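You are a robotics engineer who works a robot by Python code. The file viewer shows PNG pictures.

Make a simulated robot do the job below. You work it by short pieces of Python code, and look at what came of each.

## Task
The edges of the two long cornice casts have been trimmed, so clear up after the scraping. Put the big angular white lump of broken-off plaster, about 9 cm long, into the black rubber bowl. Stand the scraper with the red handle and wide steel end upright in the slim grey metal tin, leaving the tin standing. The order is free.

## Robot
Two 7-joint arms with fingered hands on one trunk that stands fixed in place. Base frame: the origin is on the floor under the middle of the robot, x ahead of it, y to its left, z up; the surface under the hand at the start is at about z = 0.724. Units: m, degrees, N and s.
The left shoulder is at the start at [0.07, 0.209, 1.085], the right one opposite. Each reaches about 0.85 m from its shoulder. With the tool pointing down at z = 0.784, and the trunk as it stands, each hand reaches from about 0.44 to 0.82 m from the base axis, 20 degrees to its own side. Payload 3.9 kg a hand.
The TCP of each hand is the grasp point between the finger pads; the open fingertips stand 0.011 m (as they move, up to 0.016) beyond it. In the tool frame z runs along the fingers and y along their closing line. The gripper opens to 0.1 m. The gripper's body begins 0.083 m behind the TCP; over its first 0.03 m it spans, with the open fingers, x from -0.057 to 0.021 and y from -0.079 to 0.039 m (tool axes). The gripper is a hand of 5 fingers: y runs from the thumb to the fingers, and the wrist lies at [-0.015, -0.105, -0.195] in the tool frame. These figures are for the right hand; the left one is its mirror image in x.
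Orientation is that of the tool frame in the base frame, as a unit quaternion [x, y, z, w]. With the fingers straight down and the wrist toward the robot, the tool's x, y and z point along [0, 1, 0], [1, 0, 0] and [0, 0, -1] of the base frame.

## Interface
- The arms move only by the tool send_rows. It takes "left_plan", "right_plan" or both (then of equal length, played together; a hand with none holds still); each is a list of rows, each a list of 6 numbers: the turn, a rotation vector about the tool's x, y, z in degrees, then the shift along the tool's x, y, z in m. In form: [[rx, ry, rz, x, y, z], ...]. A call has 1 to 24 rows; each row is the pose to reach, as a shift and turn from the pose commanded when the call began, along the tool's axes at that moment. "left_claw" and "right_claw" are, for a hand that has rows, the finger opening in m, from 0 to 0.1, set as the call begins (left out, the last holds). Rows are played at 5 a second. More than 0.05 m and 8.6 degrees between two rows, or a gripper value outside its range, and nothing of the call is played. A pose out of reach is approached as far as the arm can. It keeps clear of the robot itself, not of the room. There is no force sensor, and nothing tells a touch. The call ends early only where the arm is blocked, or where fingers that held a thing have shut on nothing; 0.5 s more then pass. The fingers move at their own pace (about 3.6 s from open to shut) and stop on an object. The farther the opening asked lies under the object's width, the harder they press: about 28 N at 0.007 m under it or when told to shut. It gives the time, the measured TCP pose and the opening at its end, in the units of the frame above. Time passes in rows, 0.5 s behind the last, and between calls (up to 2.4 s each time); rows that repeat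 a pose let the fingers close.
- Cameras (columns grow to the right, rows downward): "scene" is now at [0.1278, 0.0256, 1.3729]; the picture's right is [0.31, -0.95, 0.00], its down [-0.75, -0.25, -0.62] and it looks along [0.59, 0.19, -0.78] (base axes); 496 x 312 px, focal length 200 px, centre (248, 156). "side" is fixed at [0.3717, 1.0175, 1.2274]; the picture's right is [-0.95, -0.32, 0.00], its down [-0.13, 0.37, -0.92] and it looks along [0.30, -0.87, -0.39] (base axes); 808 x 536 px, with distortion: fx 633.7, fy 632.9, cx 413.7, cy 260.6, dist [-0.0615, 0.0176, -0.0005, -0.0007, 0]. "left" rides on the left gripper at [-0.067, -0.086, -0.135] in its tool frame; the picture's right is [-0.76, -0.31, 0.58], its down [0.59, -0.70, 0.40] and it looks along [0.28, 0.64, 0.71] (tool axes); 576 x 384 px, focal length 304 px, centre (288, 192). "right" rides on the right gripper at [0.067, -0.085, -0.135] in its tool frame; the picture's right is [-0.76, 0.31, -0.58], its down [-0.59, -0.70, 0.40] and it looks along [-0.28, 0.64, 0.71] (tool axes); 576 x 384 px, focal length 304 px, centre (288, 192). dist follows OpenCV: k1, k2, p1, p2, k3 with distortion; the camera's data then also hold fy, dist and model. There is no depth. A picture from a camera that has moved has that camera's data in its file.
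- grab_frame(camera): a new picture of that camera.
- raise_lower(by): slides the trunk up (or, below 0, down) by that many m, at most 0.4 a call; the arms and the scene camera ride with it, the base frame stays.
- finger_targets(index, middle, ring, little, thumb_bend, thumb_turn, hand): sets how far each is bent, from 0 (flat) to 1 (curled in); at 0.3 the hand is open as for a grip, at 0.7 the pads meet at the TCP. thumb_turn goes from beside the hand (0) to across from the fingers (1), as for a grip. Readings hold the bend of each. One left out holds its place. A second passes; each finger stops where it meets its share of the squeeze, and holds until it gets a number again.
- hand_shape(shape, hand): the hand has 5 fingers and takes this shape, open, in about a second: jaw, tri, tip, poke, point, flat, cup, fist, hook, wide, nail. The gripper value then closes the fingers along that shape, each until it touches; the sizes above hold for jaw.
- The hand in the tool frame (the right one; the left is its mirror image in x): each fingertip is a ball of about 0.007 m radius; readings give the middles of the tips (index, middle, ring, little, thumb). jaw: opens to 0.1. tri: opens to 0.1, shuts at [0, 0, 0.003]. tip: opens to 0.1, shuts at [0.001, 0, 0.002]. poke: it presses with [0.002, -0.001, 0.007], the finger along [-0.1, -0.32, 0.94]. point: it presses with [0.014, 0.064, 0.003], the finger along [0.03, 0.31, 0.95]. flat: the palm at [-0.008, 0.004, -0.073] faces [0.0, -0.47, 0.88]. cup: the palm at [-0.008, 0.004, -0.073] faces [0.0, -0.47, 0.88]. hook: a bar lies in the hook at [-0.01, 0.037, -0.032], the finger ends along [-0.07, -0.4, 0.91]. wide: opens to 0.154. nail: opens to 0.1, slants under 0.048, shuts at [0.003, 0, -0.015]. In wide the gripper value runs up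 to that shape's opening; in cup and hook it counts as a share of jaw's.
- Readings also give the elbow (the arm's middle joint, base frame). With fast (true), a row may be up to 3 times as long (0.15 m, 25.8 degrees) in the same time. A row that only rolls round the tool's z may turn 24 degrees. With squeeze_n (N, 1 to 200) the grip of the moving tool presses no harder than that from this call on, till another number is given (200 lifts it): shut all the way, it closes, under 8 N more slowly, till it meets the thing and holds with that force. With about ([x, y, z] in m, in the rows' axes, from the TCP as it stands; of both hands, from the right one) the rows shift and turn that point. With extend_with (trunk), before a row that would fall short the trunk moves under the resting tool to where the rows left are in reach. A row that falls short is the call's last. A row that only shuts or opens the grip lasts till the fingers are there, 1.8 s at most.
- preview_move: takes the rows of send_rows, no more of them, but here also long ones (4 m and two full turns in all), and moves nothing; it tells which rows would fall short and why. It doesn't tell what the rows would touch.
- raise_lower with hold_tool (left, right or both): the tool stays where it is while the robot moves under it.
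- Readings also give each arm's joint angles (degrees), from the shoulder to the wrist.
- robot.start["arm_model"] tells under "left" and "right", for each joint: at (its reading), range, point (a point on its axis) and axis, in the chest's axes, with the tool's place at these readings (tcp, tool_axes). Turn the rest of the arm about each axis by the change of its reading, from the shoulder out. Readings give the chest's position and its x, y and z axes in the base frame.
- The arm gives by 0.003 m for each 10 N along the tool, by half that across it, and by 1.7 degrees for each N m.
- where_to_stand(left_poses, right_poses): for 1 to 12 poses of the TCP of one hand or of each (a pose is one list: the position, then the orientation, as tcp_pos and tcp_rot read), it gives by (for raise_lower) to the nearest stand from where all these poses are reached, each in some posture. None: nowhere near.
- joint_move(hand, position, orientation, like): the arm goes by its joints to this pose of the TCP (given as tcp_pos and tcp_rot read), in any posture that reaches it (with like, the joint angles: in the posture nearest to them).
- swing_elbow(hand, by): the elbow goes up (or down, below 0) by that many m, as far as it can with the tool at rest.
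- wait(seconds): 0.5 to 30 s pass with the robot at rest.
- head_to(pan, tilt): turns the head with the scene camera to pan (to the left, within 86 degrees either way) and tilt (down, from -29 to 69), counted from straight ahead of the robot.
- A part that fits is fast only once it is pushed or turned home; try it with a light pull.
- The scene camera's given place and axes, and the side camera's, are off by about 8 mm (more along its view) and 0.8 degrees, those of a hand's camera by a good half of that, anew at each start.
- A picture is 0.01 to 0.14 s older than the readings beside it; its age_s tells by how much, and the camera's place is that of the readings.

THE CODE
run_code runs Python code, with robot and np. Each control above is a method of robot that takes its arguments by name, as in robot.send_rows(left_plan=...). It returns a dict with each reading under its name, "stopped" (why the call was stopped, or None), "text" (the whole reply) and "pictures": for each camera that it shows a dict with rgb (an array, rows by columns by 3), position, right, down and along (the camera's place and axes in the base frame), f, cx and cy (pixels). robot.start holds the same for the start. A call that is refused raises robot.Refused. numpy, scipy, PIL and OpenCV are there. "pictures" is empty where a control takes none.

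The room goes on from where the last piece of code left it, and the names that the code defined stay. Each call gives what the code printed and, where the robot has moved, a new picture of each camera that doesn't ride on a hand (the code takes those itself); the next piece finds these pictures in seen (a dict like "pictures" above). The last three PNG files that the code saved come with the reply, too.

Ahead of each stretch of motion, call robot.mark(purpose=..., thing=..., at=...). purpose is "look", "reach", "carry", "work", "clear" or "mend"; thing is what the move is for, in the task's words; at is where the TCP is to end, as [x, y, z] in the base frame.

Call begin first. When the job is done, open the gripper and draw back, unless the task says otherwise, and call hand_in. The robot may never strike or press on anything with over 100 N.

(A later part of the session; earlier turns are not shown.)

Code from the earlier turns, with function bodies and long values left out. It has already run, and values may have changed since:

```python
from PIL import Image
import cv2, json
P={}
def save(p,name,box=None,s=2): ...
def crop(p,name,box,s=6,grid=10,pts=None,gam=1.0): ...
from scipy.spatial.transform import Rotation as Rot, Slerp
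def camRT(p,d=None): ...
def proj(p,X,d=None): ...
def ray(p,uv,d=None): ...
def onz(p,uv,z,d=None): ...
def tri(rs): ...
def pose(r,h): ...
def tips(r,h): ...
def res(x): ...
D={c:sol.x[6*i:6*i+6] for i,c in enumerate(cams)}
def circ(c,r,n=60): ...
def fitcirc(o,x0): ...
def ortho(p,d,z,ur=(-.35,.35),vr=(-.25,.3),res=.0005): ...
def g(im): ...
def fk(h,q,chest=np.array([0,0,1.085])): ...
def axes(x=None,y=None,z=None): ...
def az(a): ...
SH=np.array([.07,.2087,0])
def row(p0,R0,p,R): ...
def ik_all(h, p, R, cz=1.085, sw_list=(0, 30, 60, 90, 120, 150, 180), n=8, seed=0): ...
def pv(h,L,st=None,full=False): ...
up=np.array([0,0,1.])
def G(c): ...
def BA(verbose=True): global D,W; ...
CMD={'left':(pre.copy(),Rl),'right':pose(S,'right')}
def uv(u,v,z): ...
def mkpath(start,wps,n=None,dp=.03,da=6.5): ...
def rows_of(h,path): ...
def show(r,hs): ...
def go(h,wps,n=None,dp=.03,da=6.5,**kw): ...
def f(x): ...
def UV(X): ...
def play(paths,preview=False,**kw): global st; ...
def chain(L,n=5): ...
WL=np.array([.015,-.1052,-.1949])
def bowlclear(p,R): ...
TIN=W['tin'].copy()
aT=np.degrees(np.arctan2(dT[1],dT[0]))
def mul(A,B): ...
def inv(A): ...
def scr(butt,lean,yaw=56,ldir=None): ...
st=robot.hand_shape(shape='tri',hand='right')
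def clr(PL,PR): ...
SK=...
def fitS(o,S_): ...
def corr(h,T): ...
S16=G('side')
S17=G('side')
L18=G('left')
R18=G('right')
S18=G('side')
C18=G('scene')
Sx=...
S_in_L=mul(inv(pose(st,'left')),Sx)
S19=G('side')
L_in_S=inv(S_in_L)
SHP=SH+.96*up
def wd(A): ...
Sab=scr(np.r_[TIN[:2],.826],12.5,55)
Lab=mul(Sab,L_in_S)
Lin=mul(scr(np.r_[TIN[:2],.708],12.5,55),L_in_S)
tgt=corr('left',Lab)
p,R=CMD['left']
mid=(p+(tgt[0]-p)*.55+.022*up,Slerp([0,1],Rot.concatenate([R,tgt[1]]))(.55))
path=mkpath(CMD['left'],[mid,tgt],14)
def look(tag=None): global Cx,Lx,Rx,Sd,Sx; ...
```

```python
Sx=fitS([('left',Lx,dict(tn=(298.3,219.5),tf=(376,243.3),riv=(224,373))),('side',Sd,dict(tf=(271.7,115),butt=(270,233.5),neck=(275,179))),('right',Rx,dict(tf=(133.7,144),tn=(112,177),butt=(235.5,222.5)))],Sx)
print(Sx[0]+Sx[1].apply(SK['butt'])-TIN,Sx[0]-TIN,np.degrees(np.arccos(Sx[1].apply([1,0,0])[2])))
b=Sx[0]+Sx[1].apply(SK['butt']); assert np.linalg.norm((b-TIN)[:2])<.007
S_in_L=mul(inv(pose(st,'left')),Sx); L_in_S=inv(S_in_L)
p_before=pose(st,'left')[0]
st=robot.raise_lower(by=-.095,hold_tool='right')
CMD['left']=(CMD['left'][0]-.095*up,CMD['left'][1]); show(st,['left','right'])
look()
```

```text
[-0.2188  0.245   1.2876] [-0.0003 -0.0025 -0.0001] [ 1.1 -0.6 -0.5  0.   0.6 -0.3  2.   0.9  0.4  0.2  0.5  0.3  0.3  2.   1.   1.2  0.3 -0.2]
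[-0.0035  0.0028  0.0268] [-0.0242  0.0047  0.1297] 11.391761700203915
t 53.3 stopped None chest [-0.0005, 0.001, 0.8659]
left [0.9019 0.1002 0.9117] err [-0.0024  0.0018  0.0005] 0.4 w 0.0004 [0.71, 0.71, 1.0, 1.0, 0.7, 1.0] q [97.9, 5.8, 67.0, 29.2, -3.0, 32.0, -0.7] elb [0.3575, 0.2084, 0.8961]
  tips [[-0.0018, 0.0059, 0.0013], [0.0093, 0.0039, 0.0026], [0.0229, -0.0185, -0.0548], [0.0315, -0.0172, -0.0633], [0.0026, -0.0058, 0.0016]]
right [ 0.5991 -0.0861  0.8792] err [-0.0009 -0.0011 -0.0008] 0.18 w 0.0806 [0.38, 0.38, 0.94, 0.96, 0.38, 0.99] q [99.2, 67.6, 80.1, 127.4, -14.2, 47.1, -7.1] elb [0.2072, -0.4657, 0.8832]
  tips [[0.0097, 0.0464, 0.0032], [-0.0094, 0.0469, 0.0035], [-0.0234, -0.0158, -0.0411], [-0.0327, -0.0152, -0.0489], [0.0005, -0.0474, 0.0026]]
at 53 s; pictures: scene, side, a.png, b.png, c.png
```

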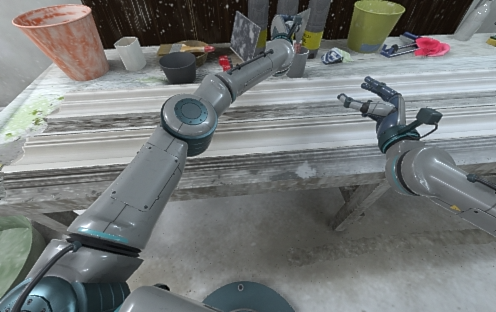

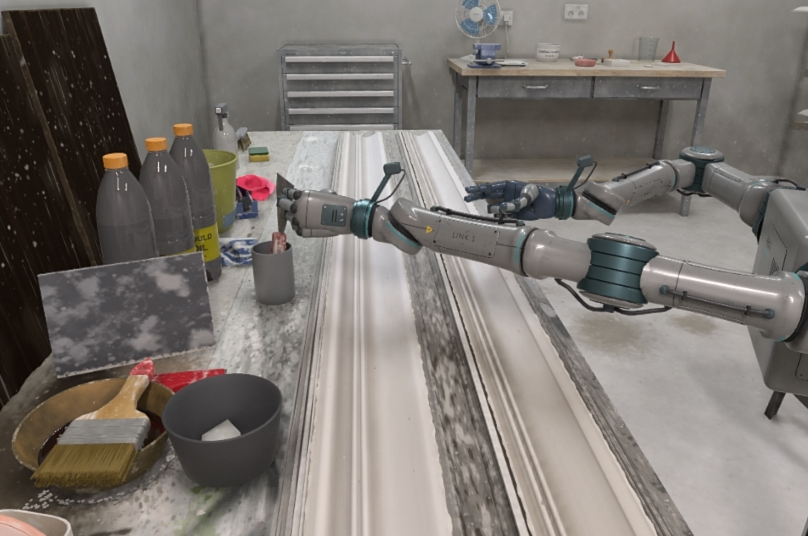

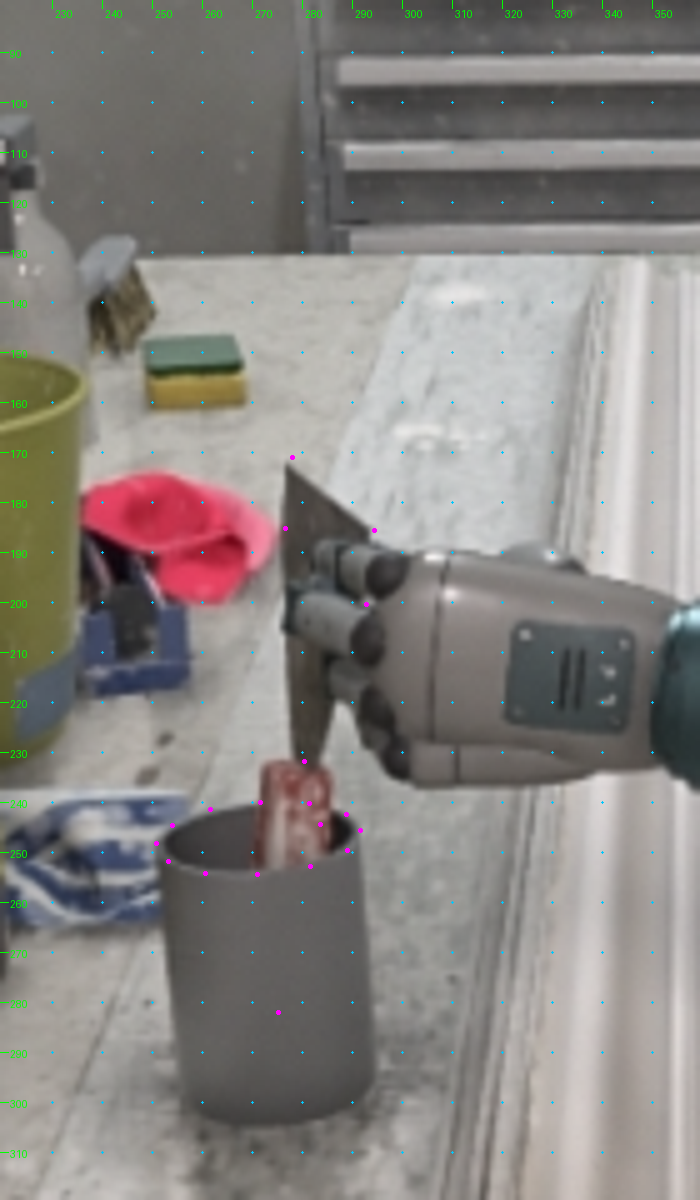

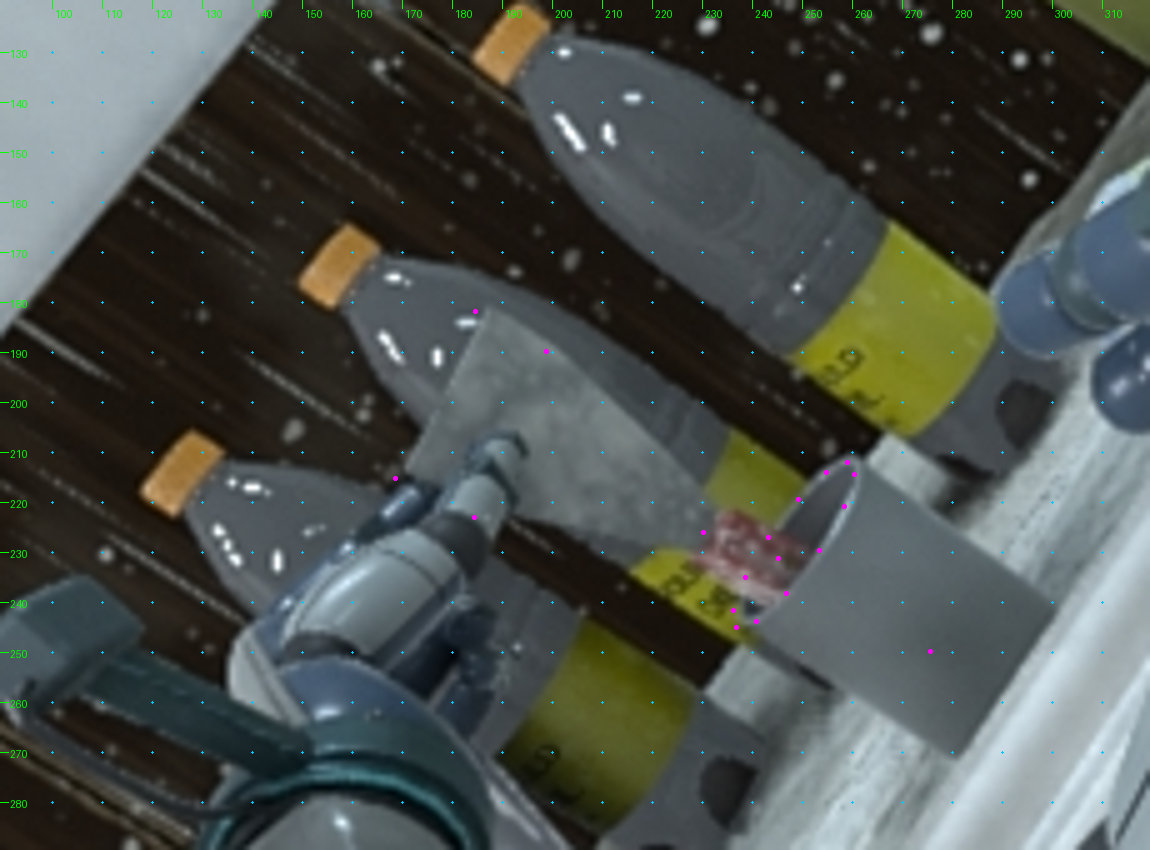

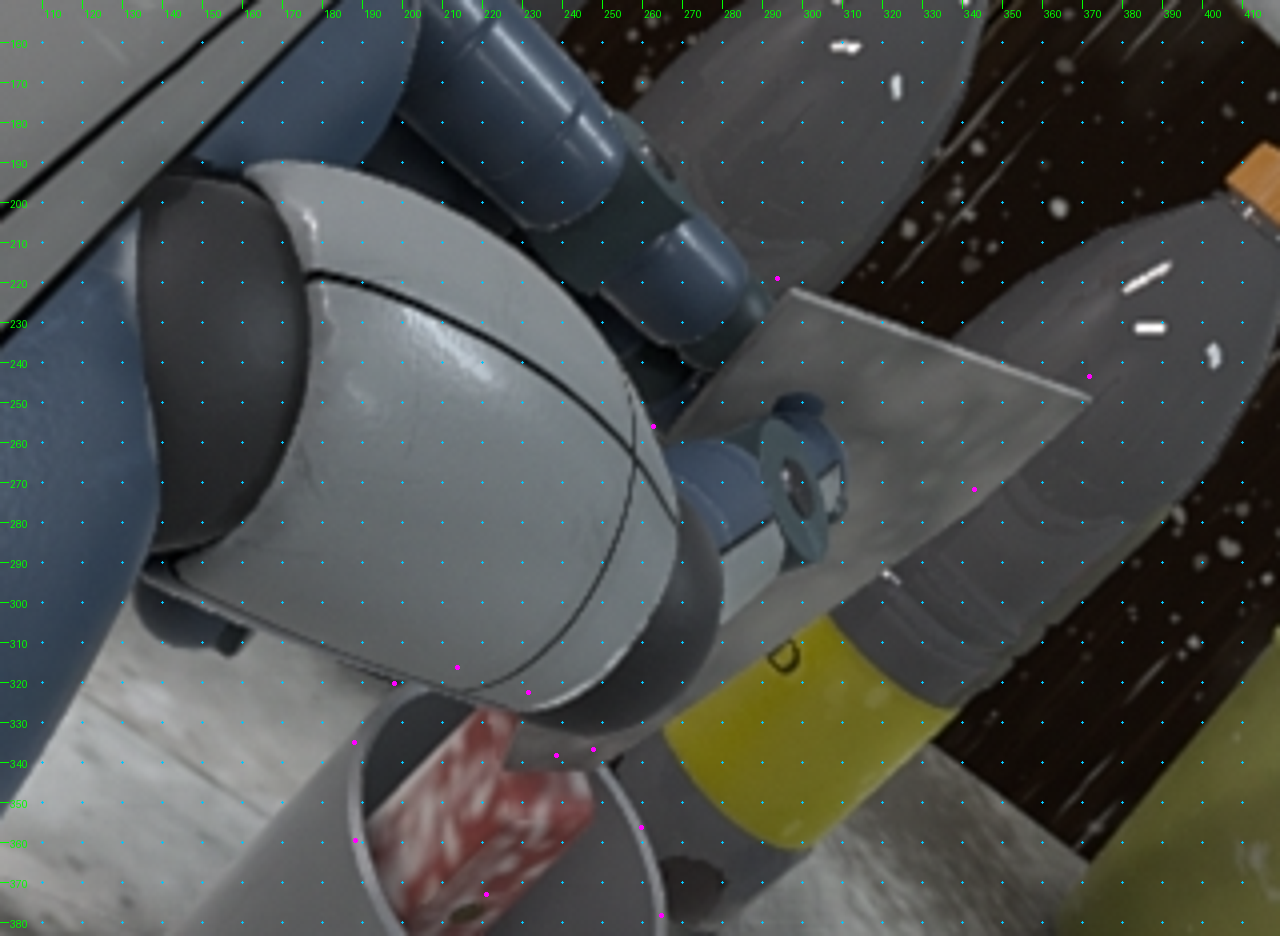

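```python
Sx=fitS([('left',Lx,dict(tn=(297.3,221.5),tf=(372.7,249),riv=(215.7,377.5))),('side',Sd,dict(tf=(276.7,171.5),neck=(279.5,233))),('right',Rx,dict(tf=(187.3,181),neck=(231.5,227)))],Sx)
b=Sx[0]+Sx[1].apply(SK['butt']); print(b,b-TIN,Sx[0]-TIN,np.degrees(np.arccos(Sx[1].apply([1,0,0])[2])))
S_in_L=mul(inv(pose(st,'left')),Sx)
p,R=CMD['left']; dzz=float(np.clip(b[2]-.7085,.017,.023)); print(dzz)
go('left',[(p-dzz*up+.002*az(aT),R)],n=5)
look()
```

```text
[-0.9463 -0.4472  2.5281] [-0.0017 -0.0019 -0.0015] [ 0.5 -0.3 -0.9  0.4  0.6 -0.2  1.1  0.6  0.8 -0.  -0.1  0.3 -0.2  0. ]
[0.9464 0.088  0.7286] [-0.0096  0.0043 -0.0717] [-0.0263  0.0045  0.032 ] 9.150124517973552
0.020099731905716234
t 54.7 stopped None chest [-0.0006, 0.0009, 0.8659]
left [0.9041 0.0998 0.8936] err [-0.0022  0.0017  0.0025] 0.4 w 0.0 [0.71, 0.71, 1.0, 1.0, 0.7, 1.0] q [96.0, 5.0, 66.4, 27.8, -6.1, 31.9, 3.0] elb [0.3573, 0.2069, 0.8827]
  tips [[-0.0114, 0.0038, 0.0012], [0.0093, 0.0039, 0.0026], [0.0229, -0.0185, -0.0548], [0.0315, -0.0172, -0.0633], [0.0007, -0.0075, 0.0021]]
  > left joints allow a turn about the tool's z of: [20.0, -40.0]
at 55 s; pictures: scene, side, a.png, b.png, c.png
```

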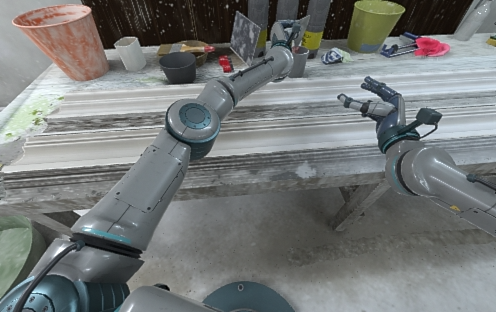

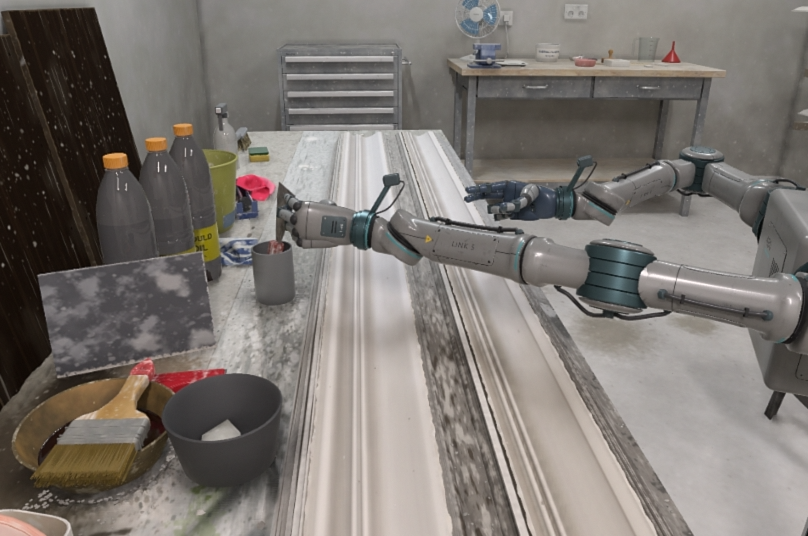

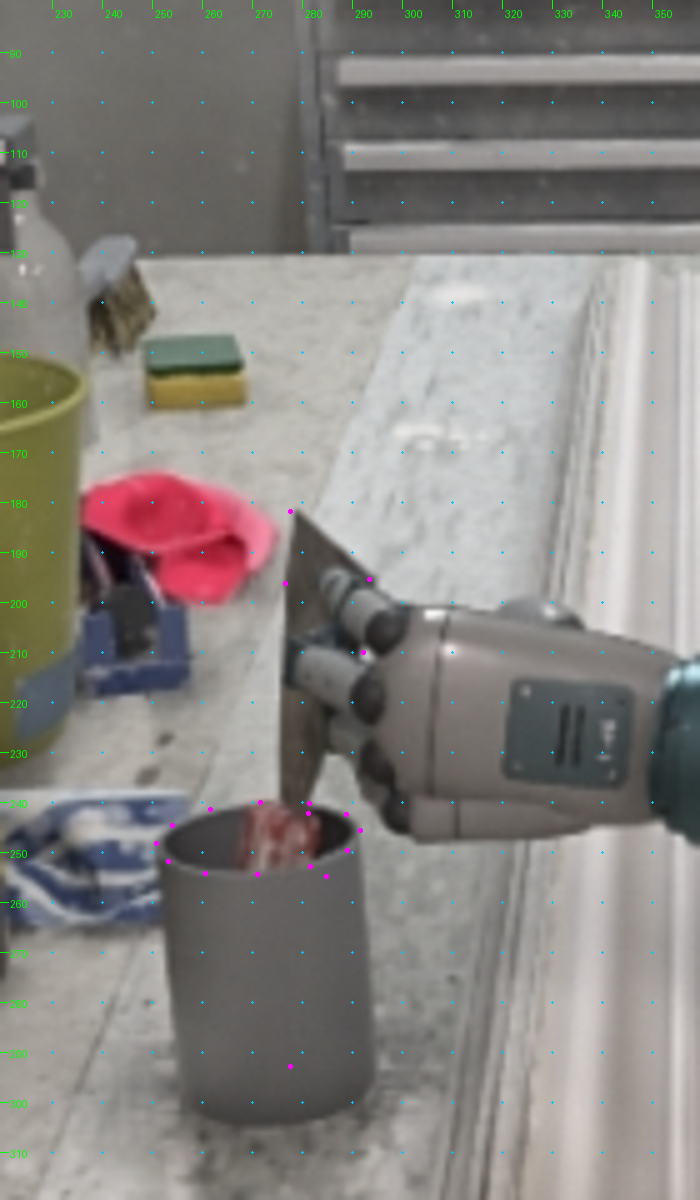

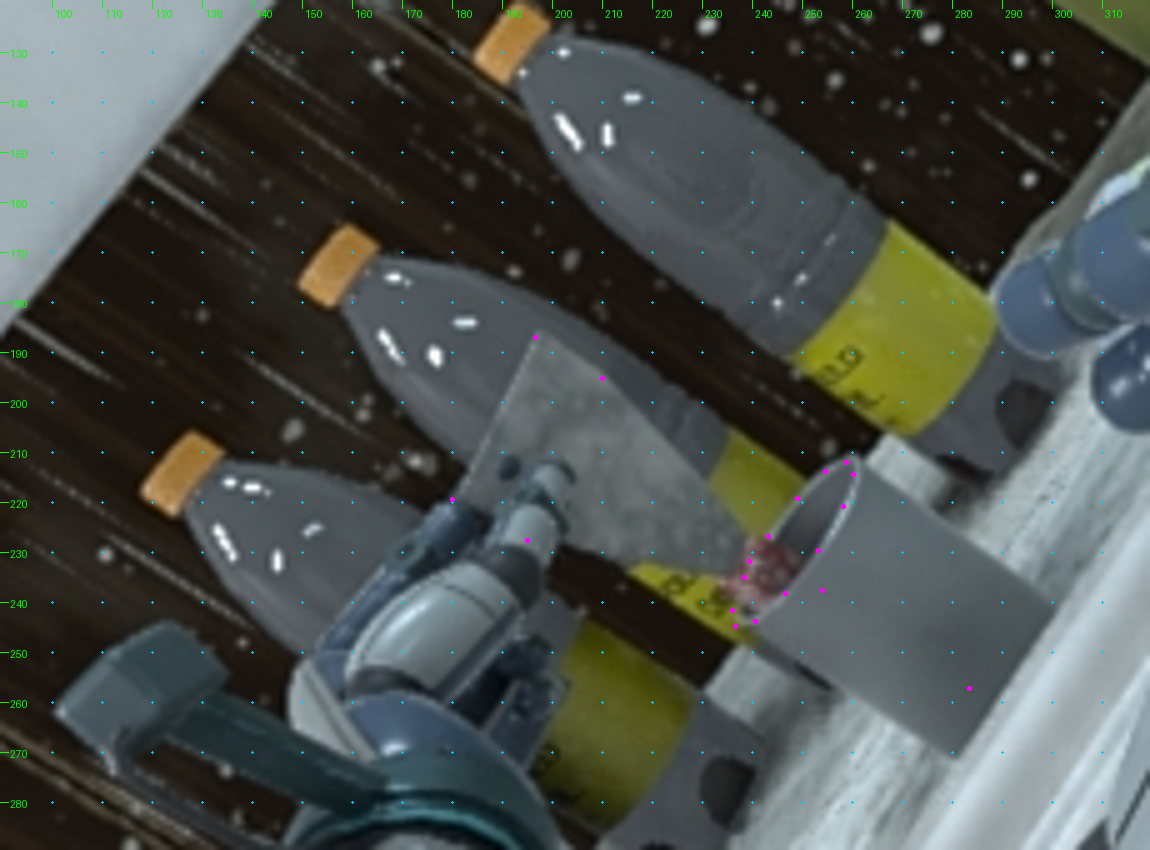

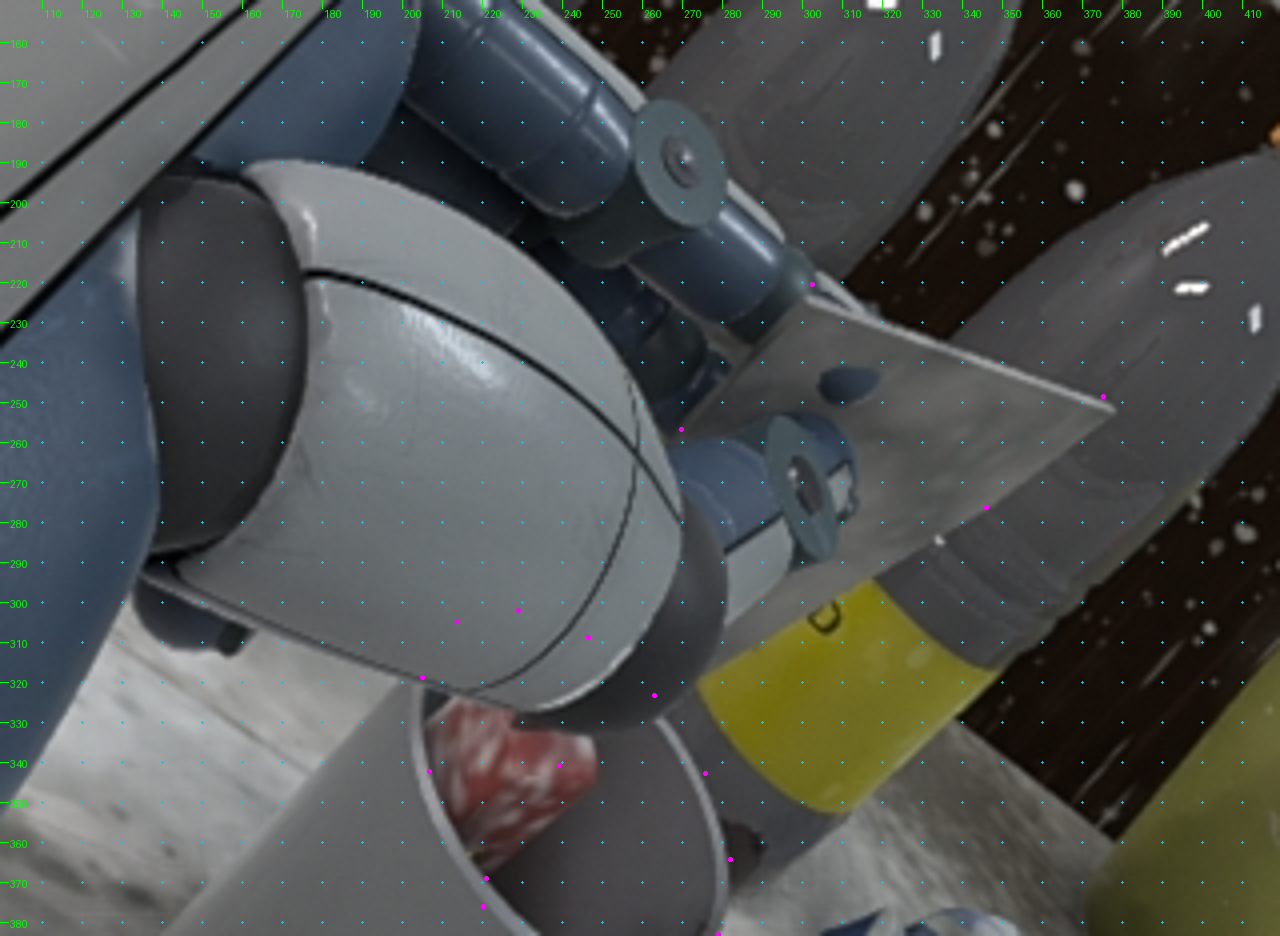

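```python
Sx=fitS([('left',Lx,dict(tn=(301.5,222.7),tf=(378.5,251.7),riv=(219,364.5))),('side',Sd,dict(tf=(278.3,181),neck=(276.5,241.5))),('right',Rx,dict(tf=(197,185.5),neck=(239,232.3)))],Sx)
b=Sx[0]+Sx[1].apply(SK['butt']); print(b,b-TIN,Sx[0]-TIN,np.degrees(np.arccos(Sx[1].apply([1,0,0])[2])),Sx[1].as_matrix())
S_in_L=mul(inv(pose(st,'left')),Sx)
```

```text
[-1.7799  4.3342 -0.7848] [0.0001 0.0012 0.0059] [ 0.6 -0.3 -0.6  0.2  0.6 -0.   0.8  0.8  0.6  0.3  0.1  1.1 -0.4 -0.1]
[0.9588 0.0972 0.7125] [ 0.0028  0.0135 -0.0877] [-0.0197  0.0082  0.0147] 12.712818967344303 [[-0.2141  0.7781  0.5905]
 [-0.0508 -0.6126  0.7888]
 [ 0.9755  0.1389  0.1707]]
at 55 s; pictures: none, as the robot has not moved
```

```python
Sin=scr(np.array([TIN[0]-.002,TIN[1]+.003,.7068]),11.3,52); Lin=mul(Sin,inv(S_in_L)); p,R=pose(st,'left')
print(Lin[0]-p,np.degrees((Lin[1]*R.inv()).as_rotvec()),wd(Lin)); assert wd(Lin)<.6255
go('left',[corr('left',Lin)],n=3)
La=G('left'); Sa=G('side')
robot.mark(purpose='clear',thing='scraper with the red handle',at=[.72,.24,.96])
play({'left':[CMD['left']]},left_claw=.06)
look()
```

```text
[-0.0009  0.0042 -0.0054] [-4.3825  1.1878 -0.9293] 0.6270093844497994
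Traceback (most recent call last):
  File "code46", line 3, in <module>
    print(Lin[0]-p,np.degrees((Lin[1]*R.inv()).as_rotvec()),wd(Lin)); assert wd(Lin)<.6255
                                                                             ^^^^^^^^^^^^^
AssertionError
at 55 s; pictures: none, as the robot has not moved
```

```python
p,R=CMD['left']
go('left',[(p+[-.001,-.008,-.0055],R)],n=3)
La=G('left'); Sa=G('side')
robot.mark(purpose='clear',thing='scraper with the red handle',at=[.72,.24,.95])
play({'left':[CMD['left']]},left_claw=.06)
look()
```

```text
t 55.7 stopped None chest [-0.0006, 0.0009, 0.8659]
left [0.9037 0.0918 0.8871] err [-0.0016  0.0017  0.0015] 0.38 w 0.0 [0.71, 0.71, 1.0, 1.0, 0.7, 1.0] q [95.5, 4.2, 66.0, 27.6, -6.6, 32.8, 3.2] elb [0.3568, 0.1999, 0.8801]
  tips [[-0.0121, 0.0031, 0.0007], [0.0093, 0.0039, 0.0026], [0.0229, -0.0185, -0.0548], [0.0315, -0.0172, -0.0633], [0.0007, -0.0075, 0.0021]]
  > left joints allow a turn about the tool's z of: [20.0, -40.0]
t 57.2 stopped None chest [-0.0007, 0.0009, 0.8659]
left [0.9036 0.0915 0.8871] err [-0.0017  0.0014  0.0015] 0.25 w 0.0635 [0.45, 0.46, 0.94, 0.96, 0.45, 1.0] q [95.5, 4.1, 66.0, 27.4, -6.8, 32.8, 3.4] elb [0.3601, 0.1989, 0.8801]
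  tips [[-0.0081, 0.0367, 0.0036], [0.0091, 0.0371, 0.0033], [0.0234, -0.0181, -0.0422], [0.0342, -0.0163, -0.0486], [-0.0001, -0.0373, 0.0033]]
  > left joints allow a turn about the tool's z of: [20.0, -40.0]
at 57 s; pictures: scene, side, a.png, b.png, c.png
```

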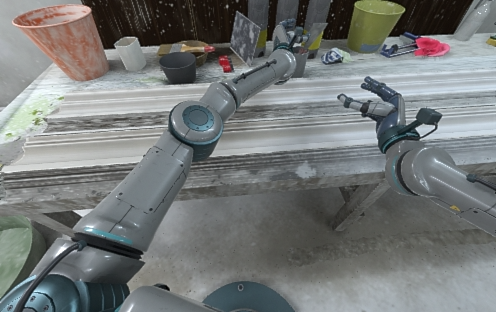

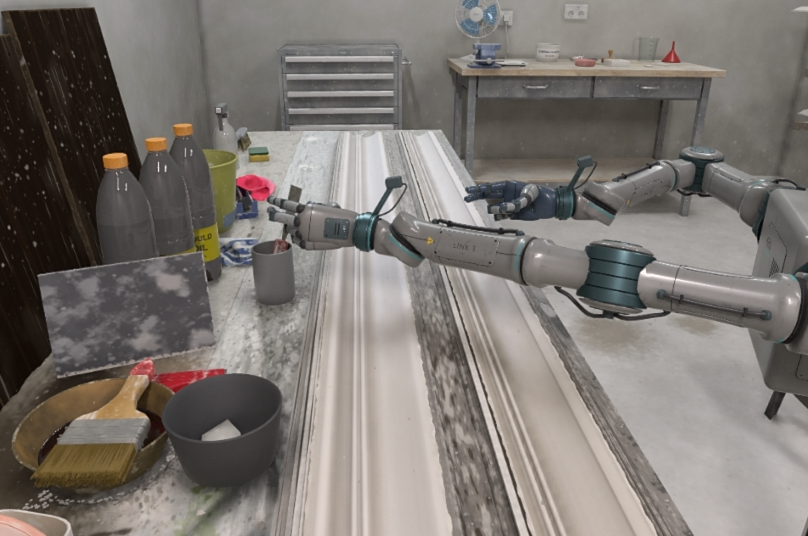

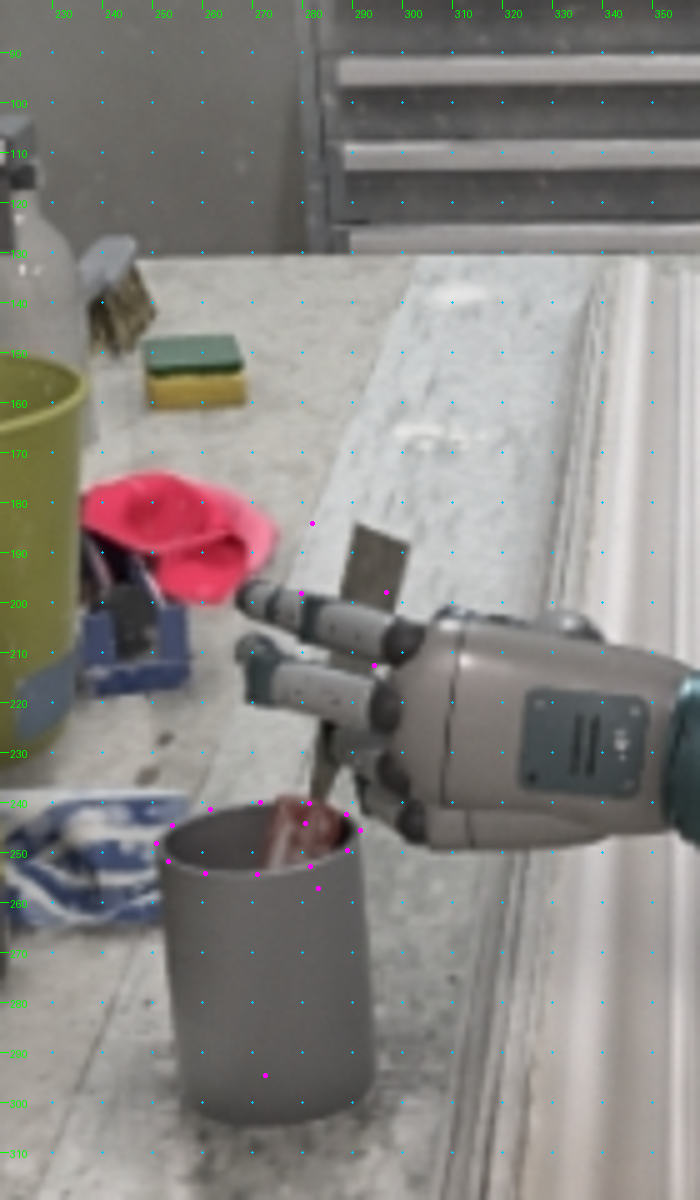

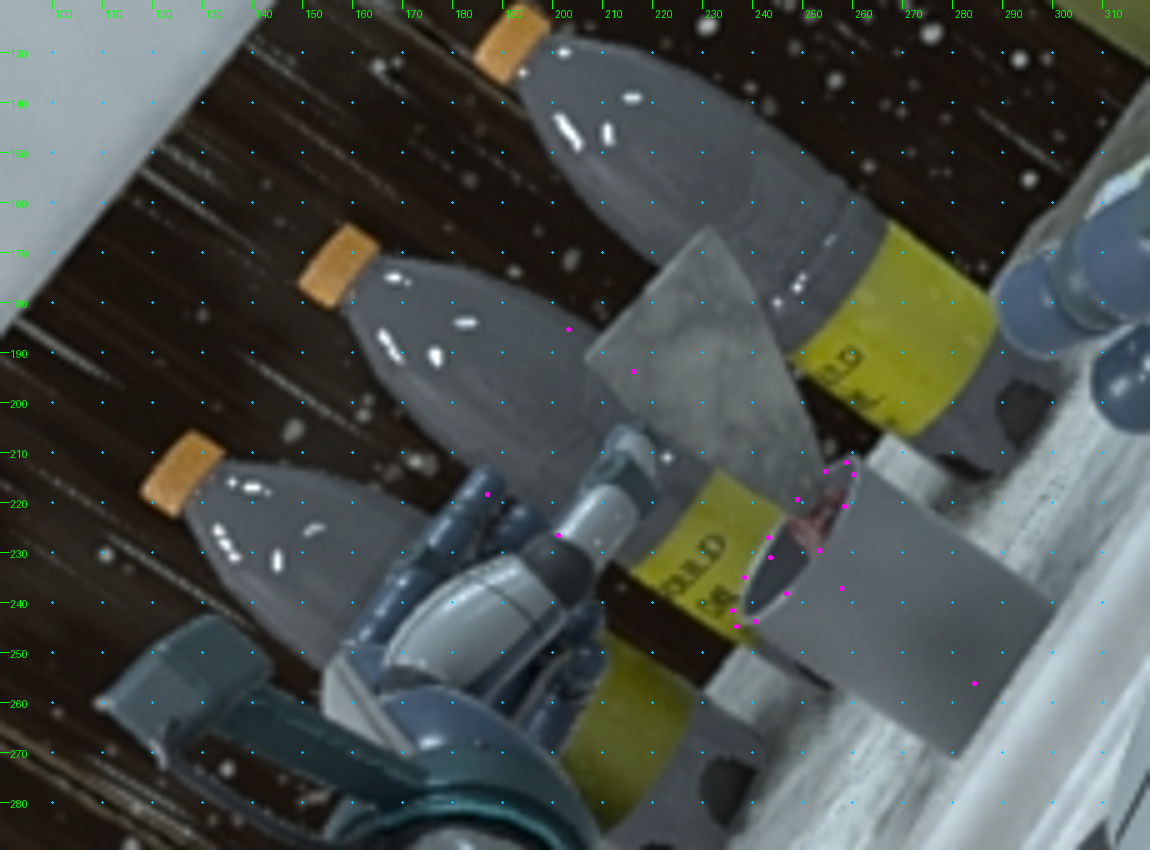

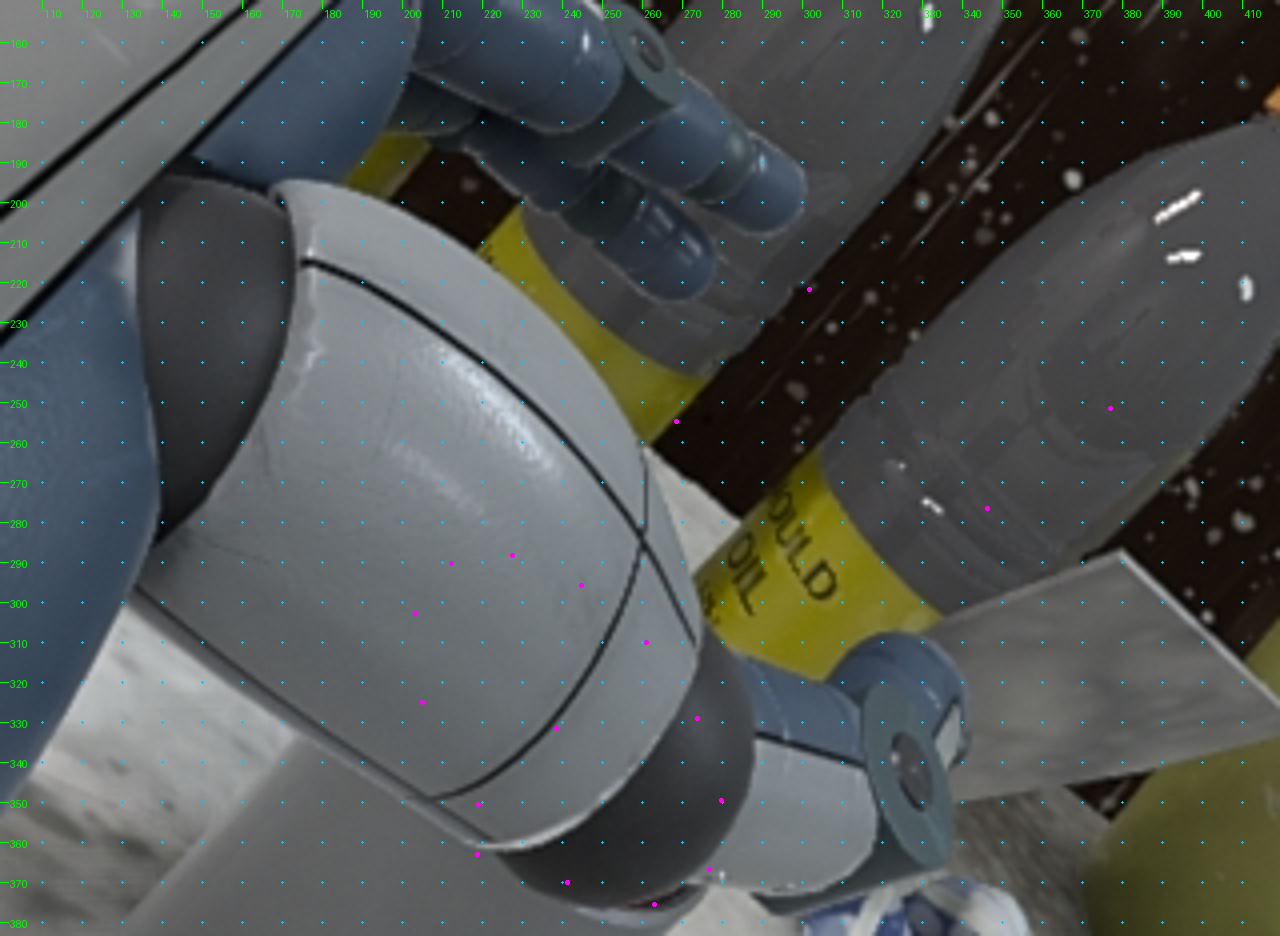

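```python
Lx=G('left'); Rx=G('right'); Sd=G('side'); Cx=G('scene')
crop(Sd,'a.png',(240,170,330,310),8); crop(Rx,'b.png',(180,150,310,280),8); crop(Lx,'c.png',(220,250,480,384),5)
Image.fromarray(np.hstack([cv2.resize(x['rgb'][170:310,240:330],None,fx=6,fy=6,interpolation=cv2.INTER_CUBIC) for x in (Sa,Sd)])).save('d.png')
crop(Sd,'a.png',(240,170,330,310),8); crop(Rx,'b.png',(180,150,310,280),8); crop(Lx,'c.png',(220,250,480,384),5)
```

```text
at 57 s; pictures: a.png, b.png, c.png
```

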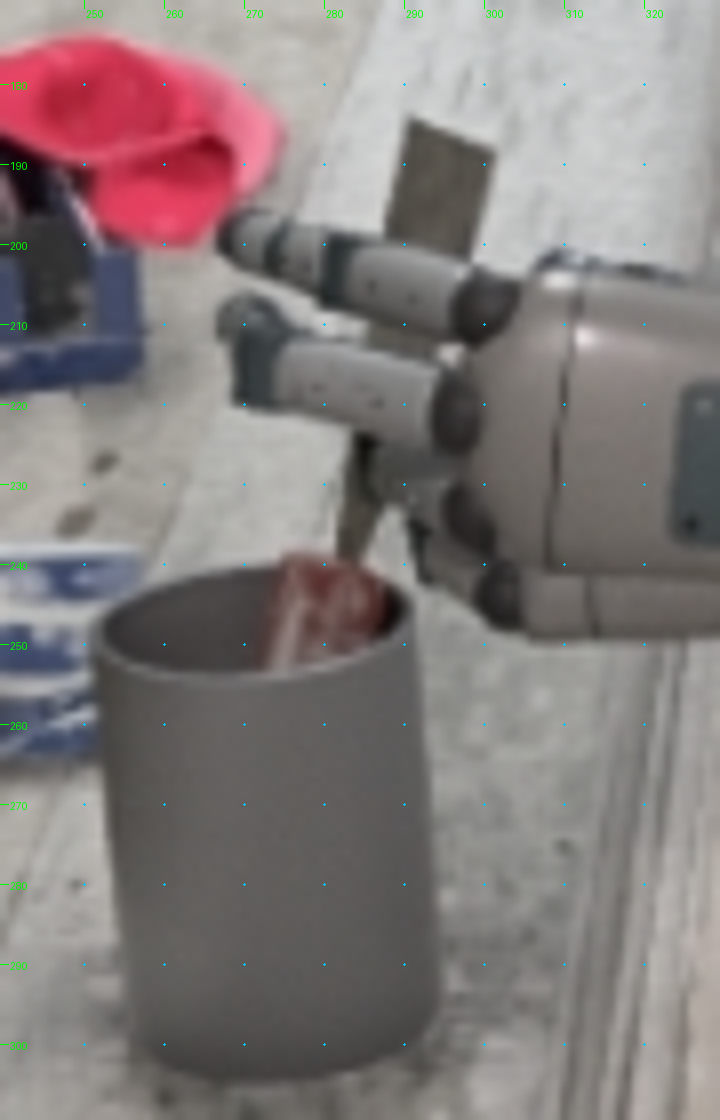

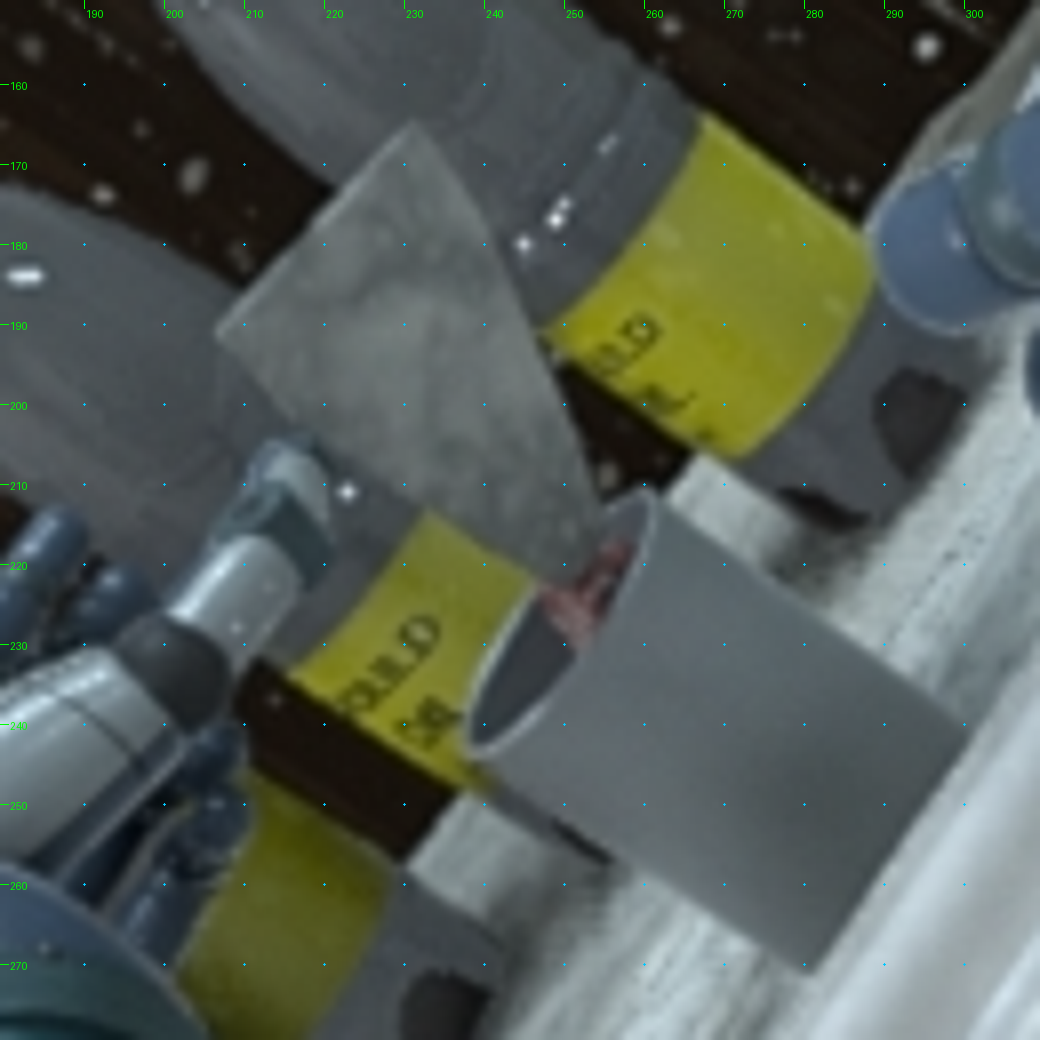

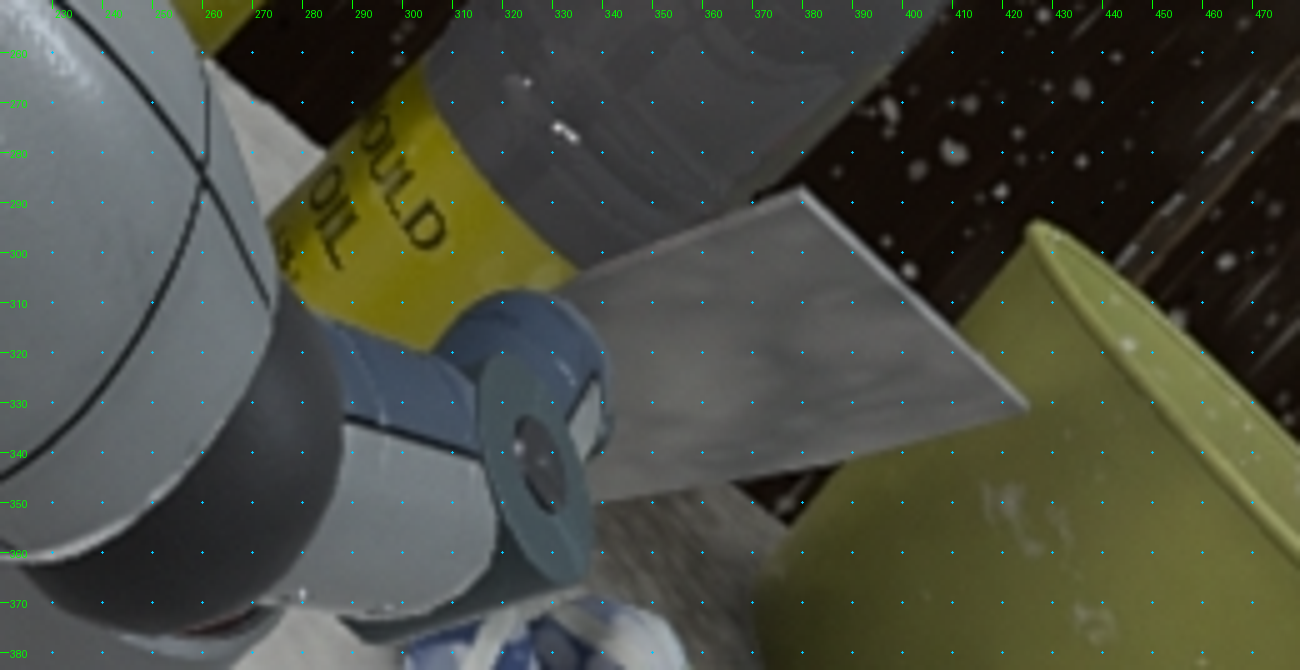

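```python
oo=[('left',Lx,dict(tn=(380,286.7),tf=(425.3,330.7))),('side',Sd,dict(tf=(290.7,183.8),tn=(301.7,188.5),neck=(282.3,240.5))),('right',Rx,dict(tf=(231.3,164.3),tn=(206,191),neck=(252.5,220.5)))]
for i in range(3): Sx=fitS(oo,Sx)
b=Sx[0]+Sx[1].apply(SK['butt']); print(b,b-TIN,Sx[0]-TIN,np.degrees(np.arccos(Sx[1].apply([1,0,0])[2])),Sx[1].as_matrix())
print(Sx[1].inv().apply(tips(st,'left')-Sx[0]))
for k in('tn','tf'): print(k,tri([ray(p,o[k],D[c]) for c,p,o in oo]))
```

```text
[-10.1898  10.1178  13.0376] [-0.0033  0.021  -0.0134] [ 0.3 -0.   0.1 -0.5  0.7  0.4 -0.2  0.2  0.2  0.   0.   0.7  0.6  0.3  0.2 -0. ]
[-0.1693  0.4787 -0.018 ] [-0.0001  0.0003  0.0009] [ 0.3 -0.1  0.2 -0.3  0.7  0.4 -0.4  0.2 -0.  -0.   0.1  0.6  0.7  0.3  0.1 -0.1]
[-0.0028  0.1156 -0.0023] [-0.      0.      0.0002] [ 0.3 -0.1  0.2 -0.3  0.7  0.4 -0.4  0.2 -0.1 -0.   0.1  0.6  0.7  0.3  0.1 -0.1]
[0.9634 0.0965 0.7088] [ 0.0074  0.0128 -0.0915] [-0.01   -0.0227  0.0058] 22.077211662427814 [[-0.166   0.7038  0.6907]
 [-0.3372 -0.6987  0.6309]
 [ 0.9267 -0.1282  0.3533]]
[[ 0.073  -0.0674  0.0558]
 [ 0.056  -0.067   0.053 ]
 [ 0.0522 -0.0968 -0.0135]
 [ 0.0413 -0.1029 -0.0153]
 [ 0.0788 -0.0491 -0.0161]]
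tn [0.9051 0.0492 0.9063]
tf [0.9532 0.0032 0.8976]
at 57 s; pictures: none, as the robot has not moved
```

```python
p,R=CMD['left']; Rold=Rx; Sold=Sd
robot.mark(purpose='clear',thing='scraper with the red handle',at=[.70,.22,.93])
go('left',[(p-.05*R.apply([0,0,1]),R),(np.array([.70,.22,.93]),R)],n=11,left_claw=.1)
Lx=G('left'); Rx=G('right'); Sd=G('side'); Cx=G('scene')
Image.fromarray(np.hstack([cv2.resize(x['rgb'][150:280,180:310],None,fx=5,fy=5,interpolation=cv2.INTER_CUBIC) for x in (Rold,Rx)])).save('a.png')
Image.fromarray(np.hstack([cv2.resize(x['rgb'][100:536,0:340],None,fx=2,fy=2,interpolation=cv2.INTER_CUBIC) for x in (P['side'],Sd)])).save('b.png')
save(Lx,'c.png')
```

```text
t 59.9 stopped None chest [-0.0007, 0.0008, 0.8661]
left [0.6979 0.2201 0.9331] err [-0.0021  0.0001  0.0031] 0.42 w 0.0982 [0.31, 0.31, 0.94, 0.96, 0.31, 0.98] q [125.1, 59.5, 55.3, 109.6, -14.8, 59.1, -10.4] elb [0.2128, 0.4431, 0.949]
  tips [[-0.0087, 0.0555, -0.0002], [0.0093, 0.0565, 0.0039], [0.0244, -0.0171, -0.0406], [0.0342, -0.0163, -0.0486], [-0.0011, -0.0581, 0.003]]
  > left joints allow a turn about the tool's z of: [360.0, -250.0]
at 60 s; pictures: scene, side, a.png, b.png, c.png
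```

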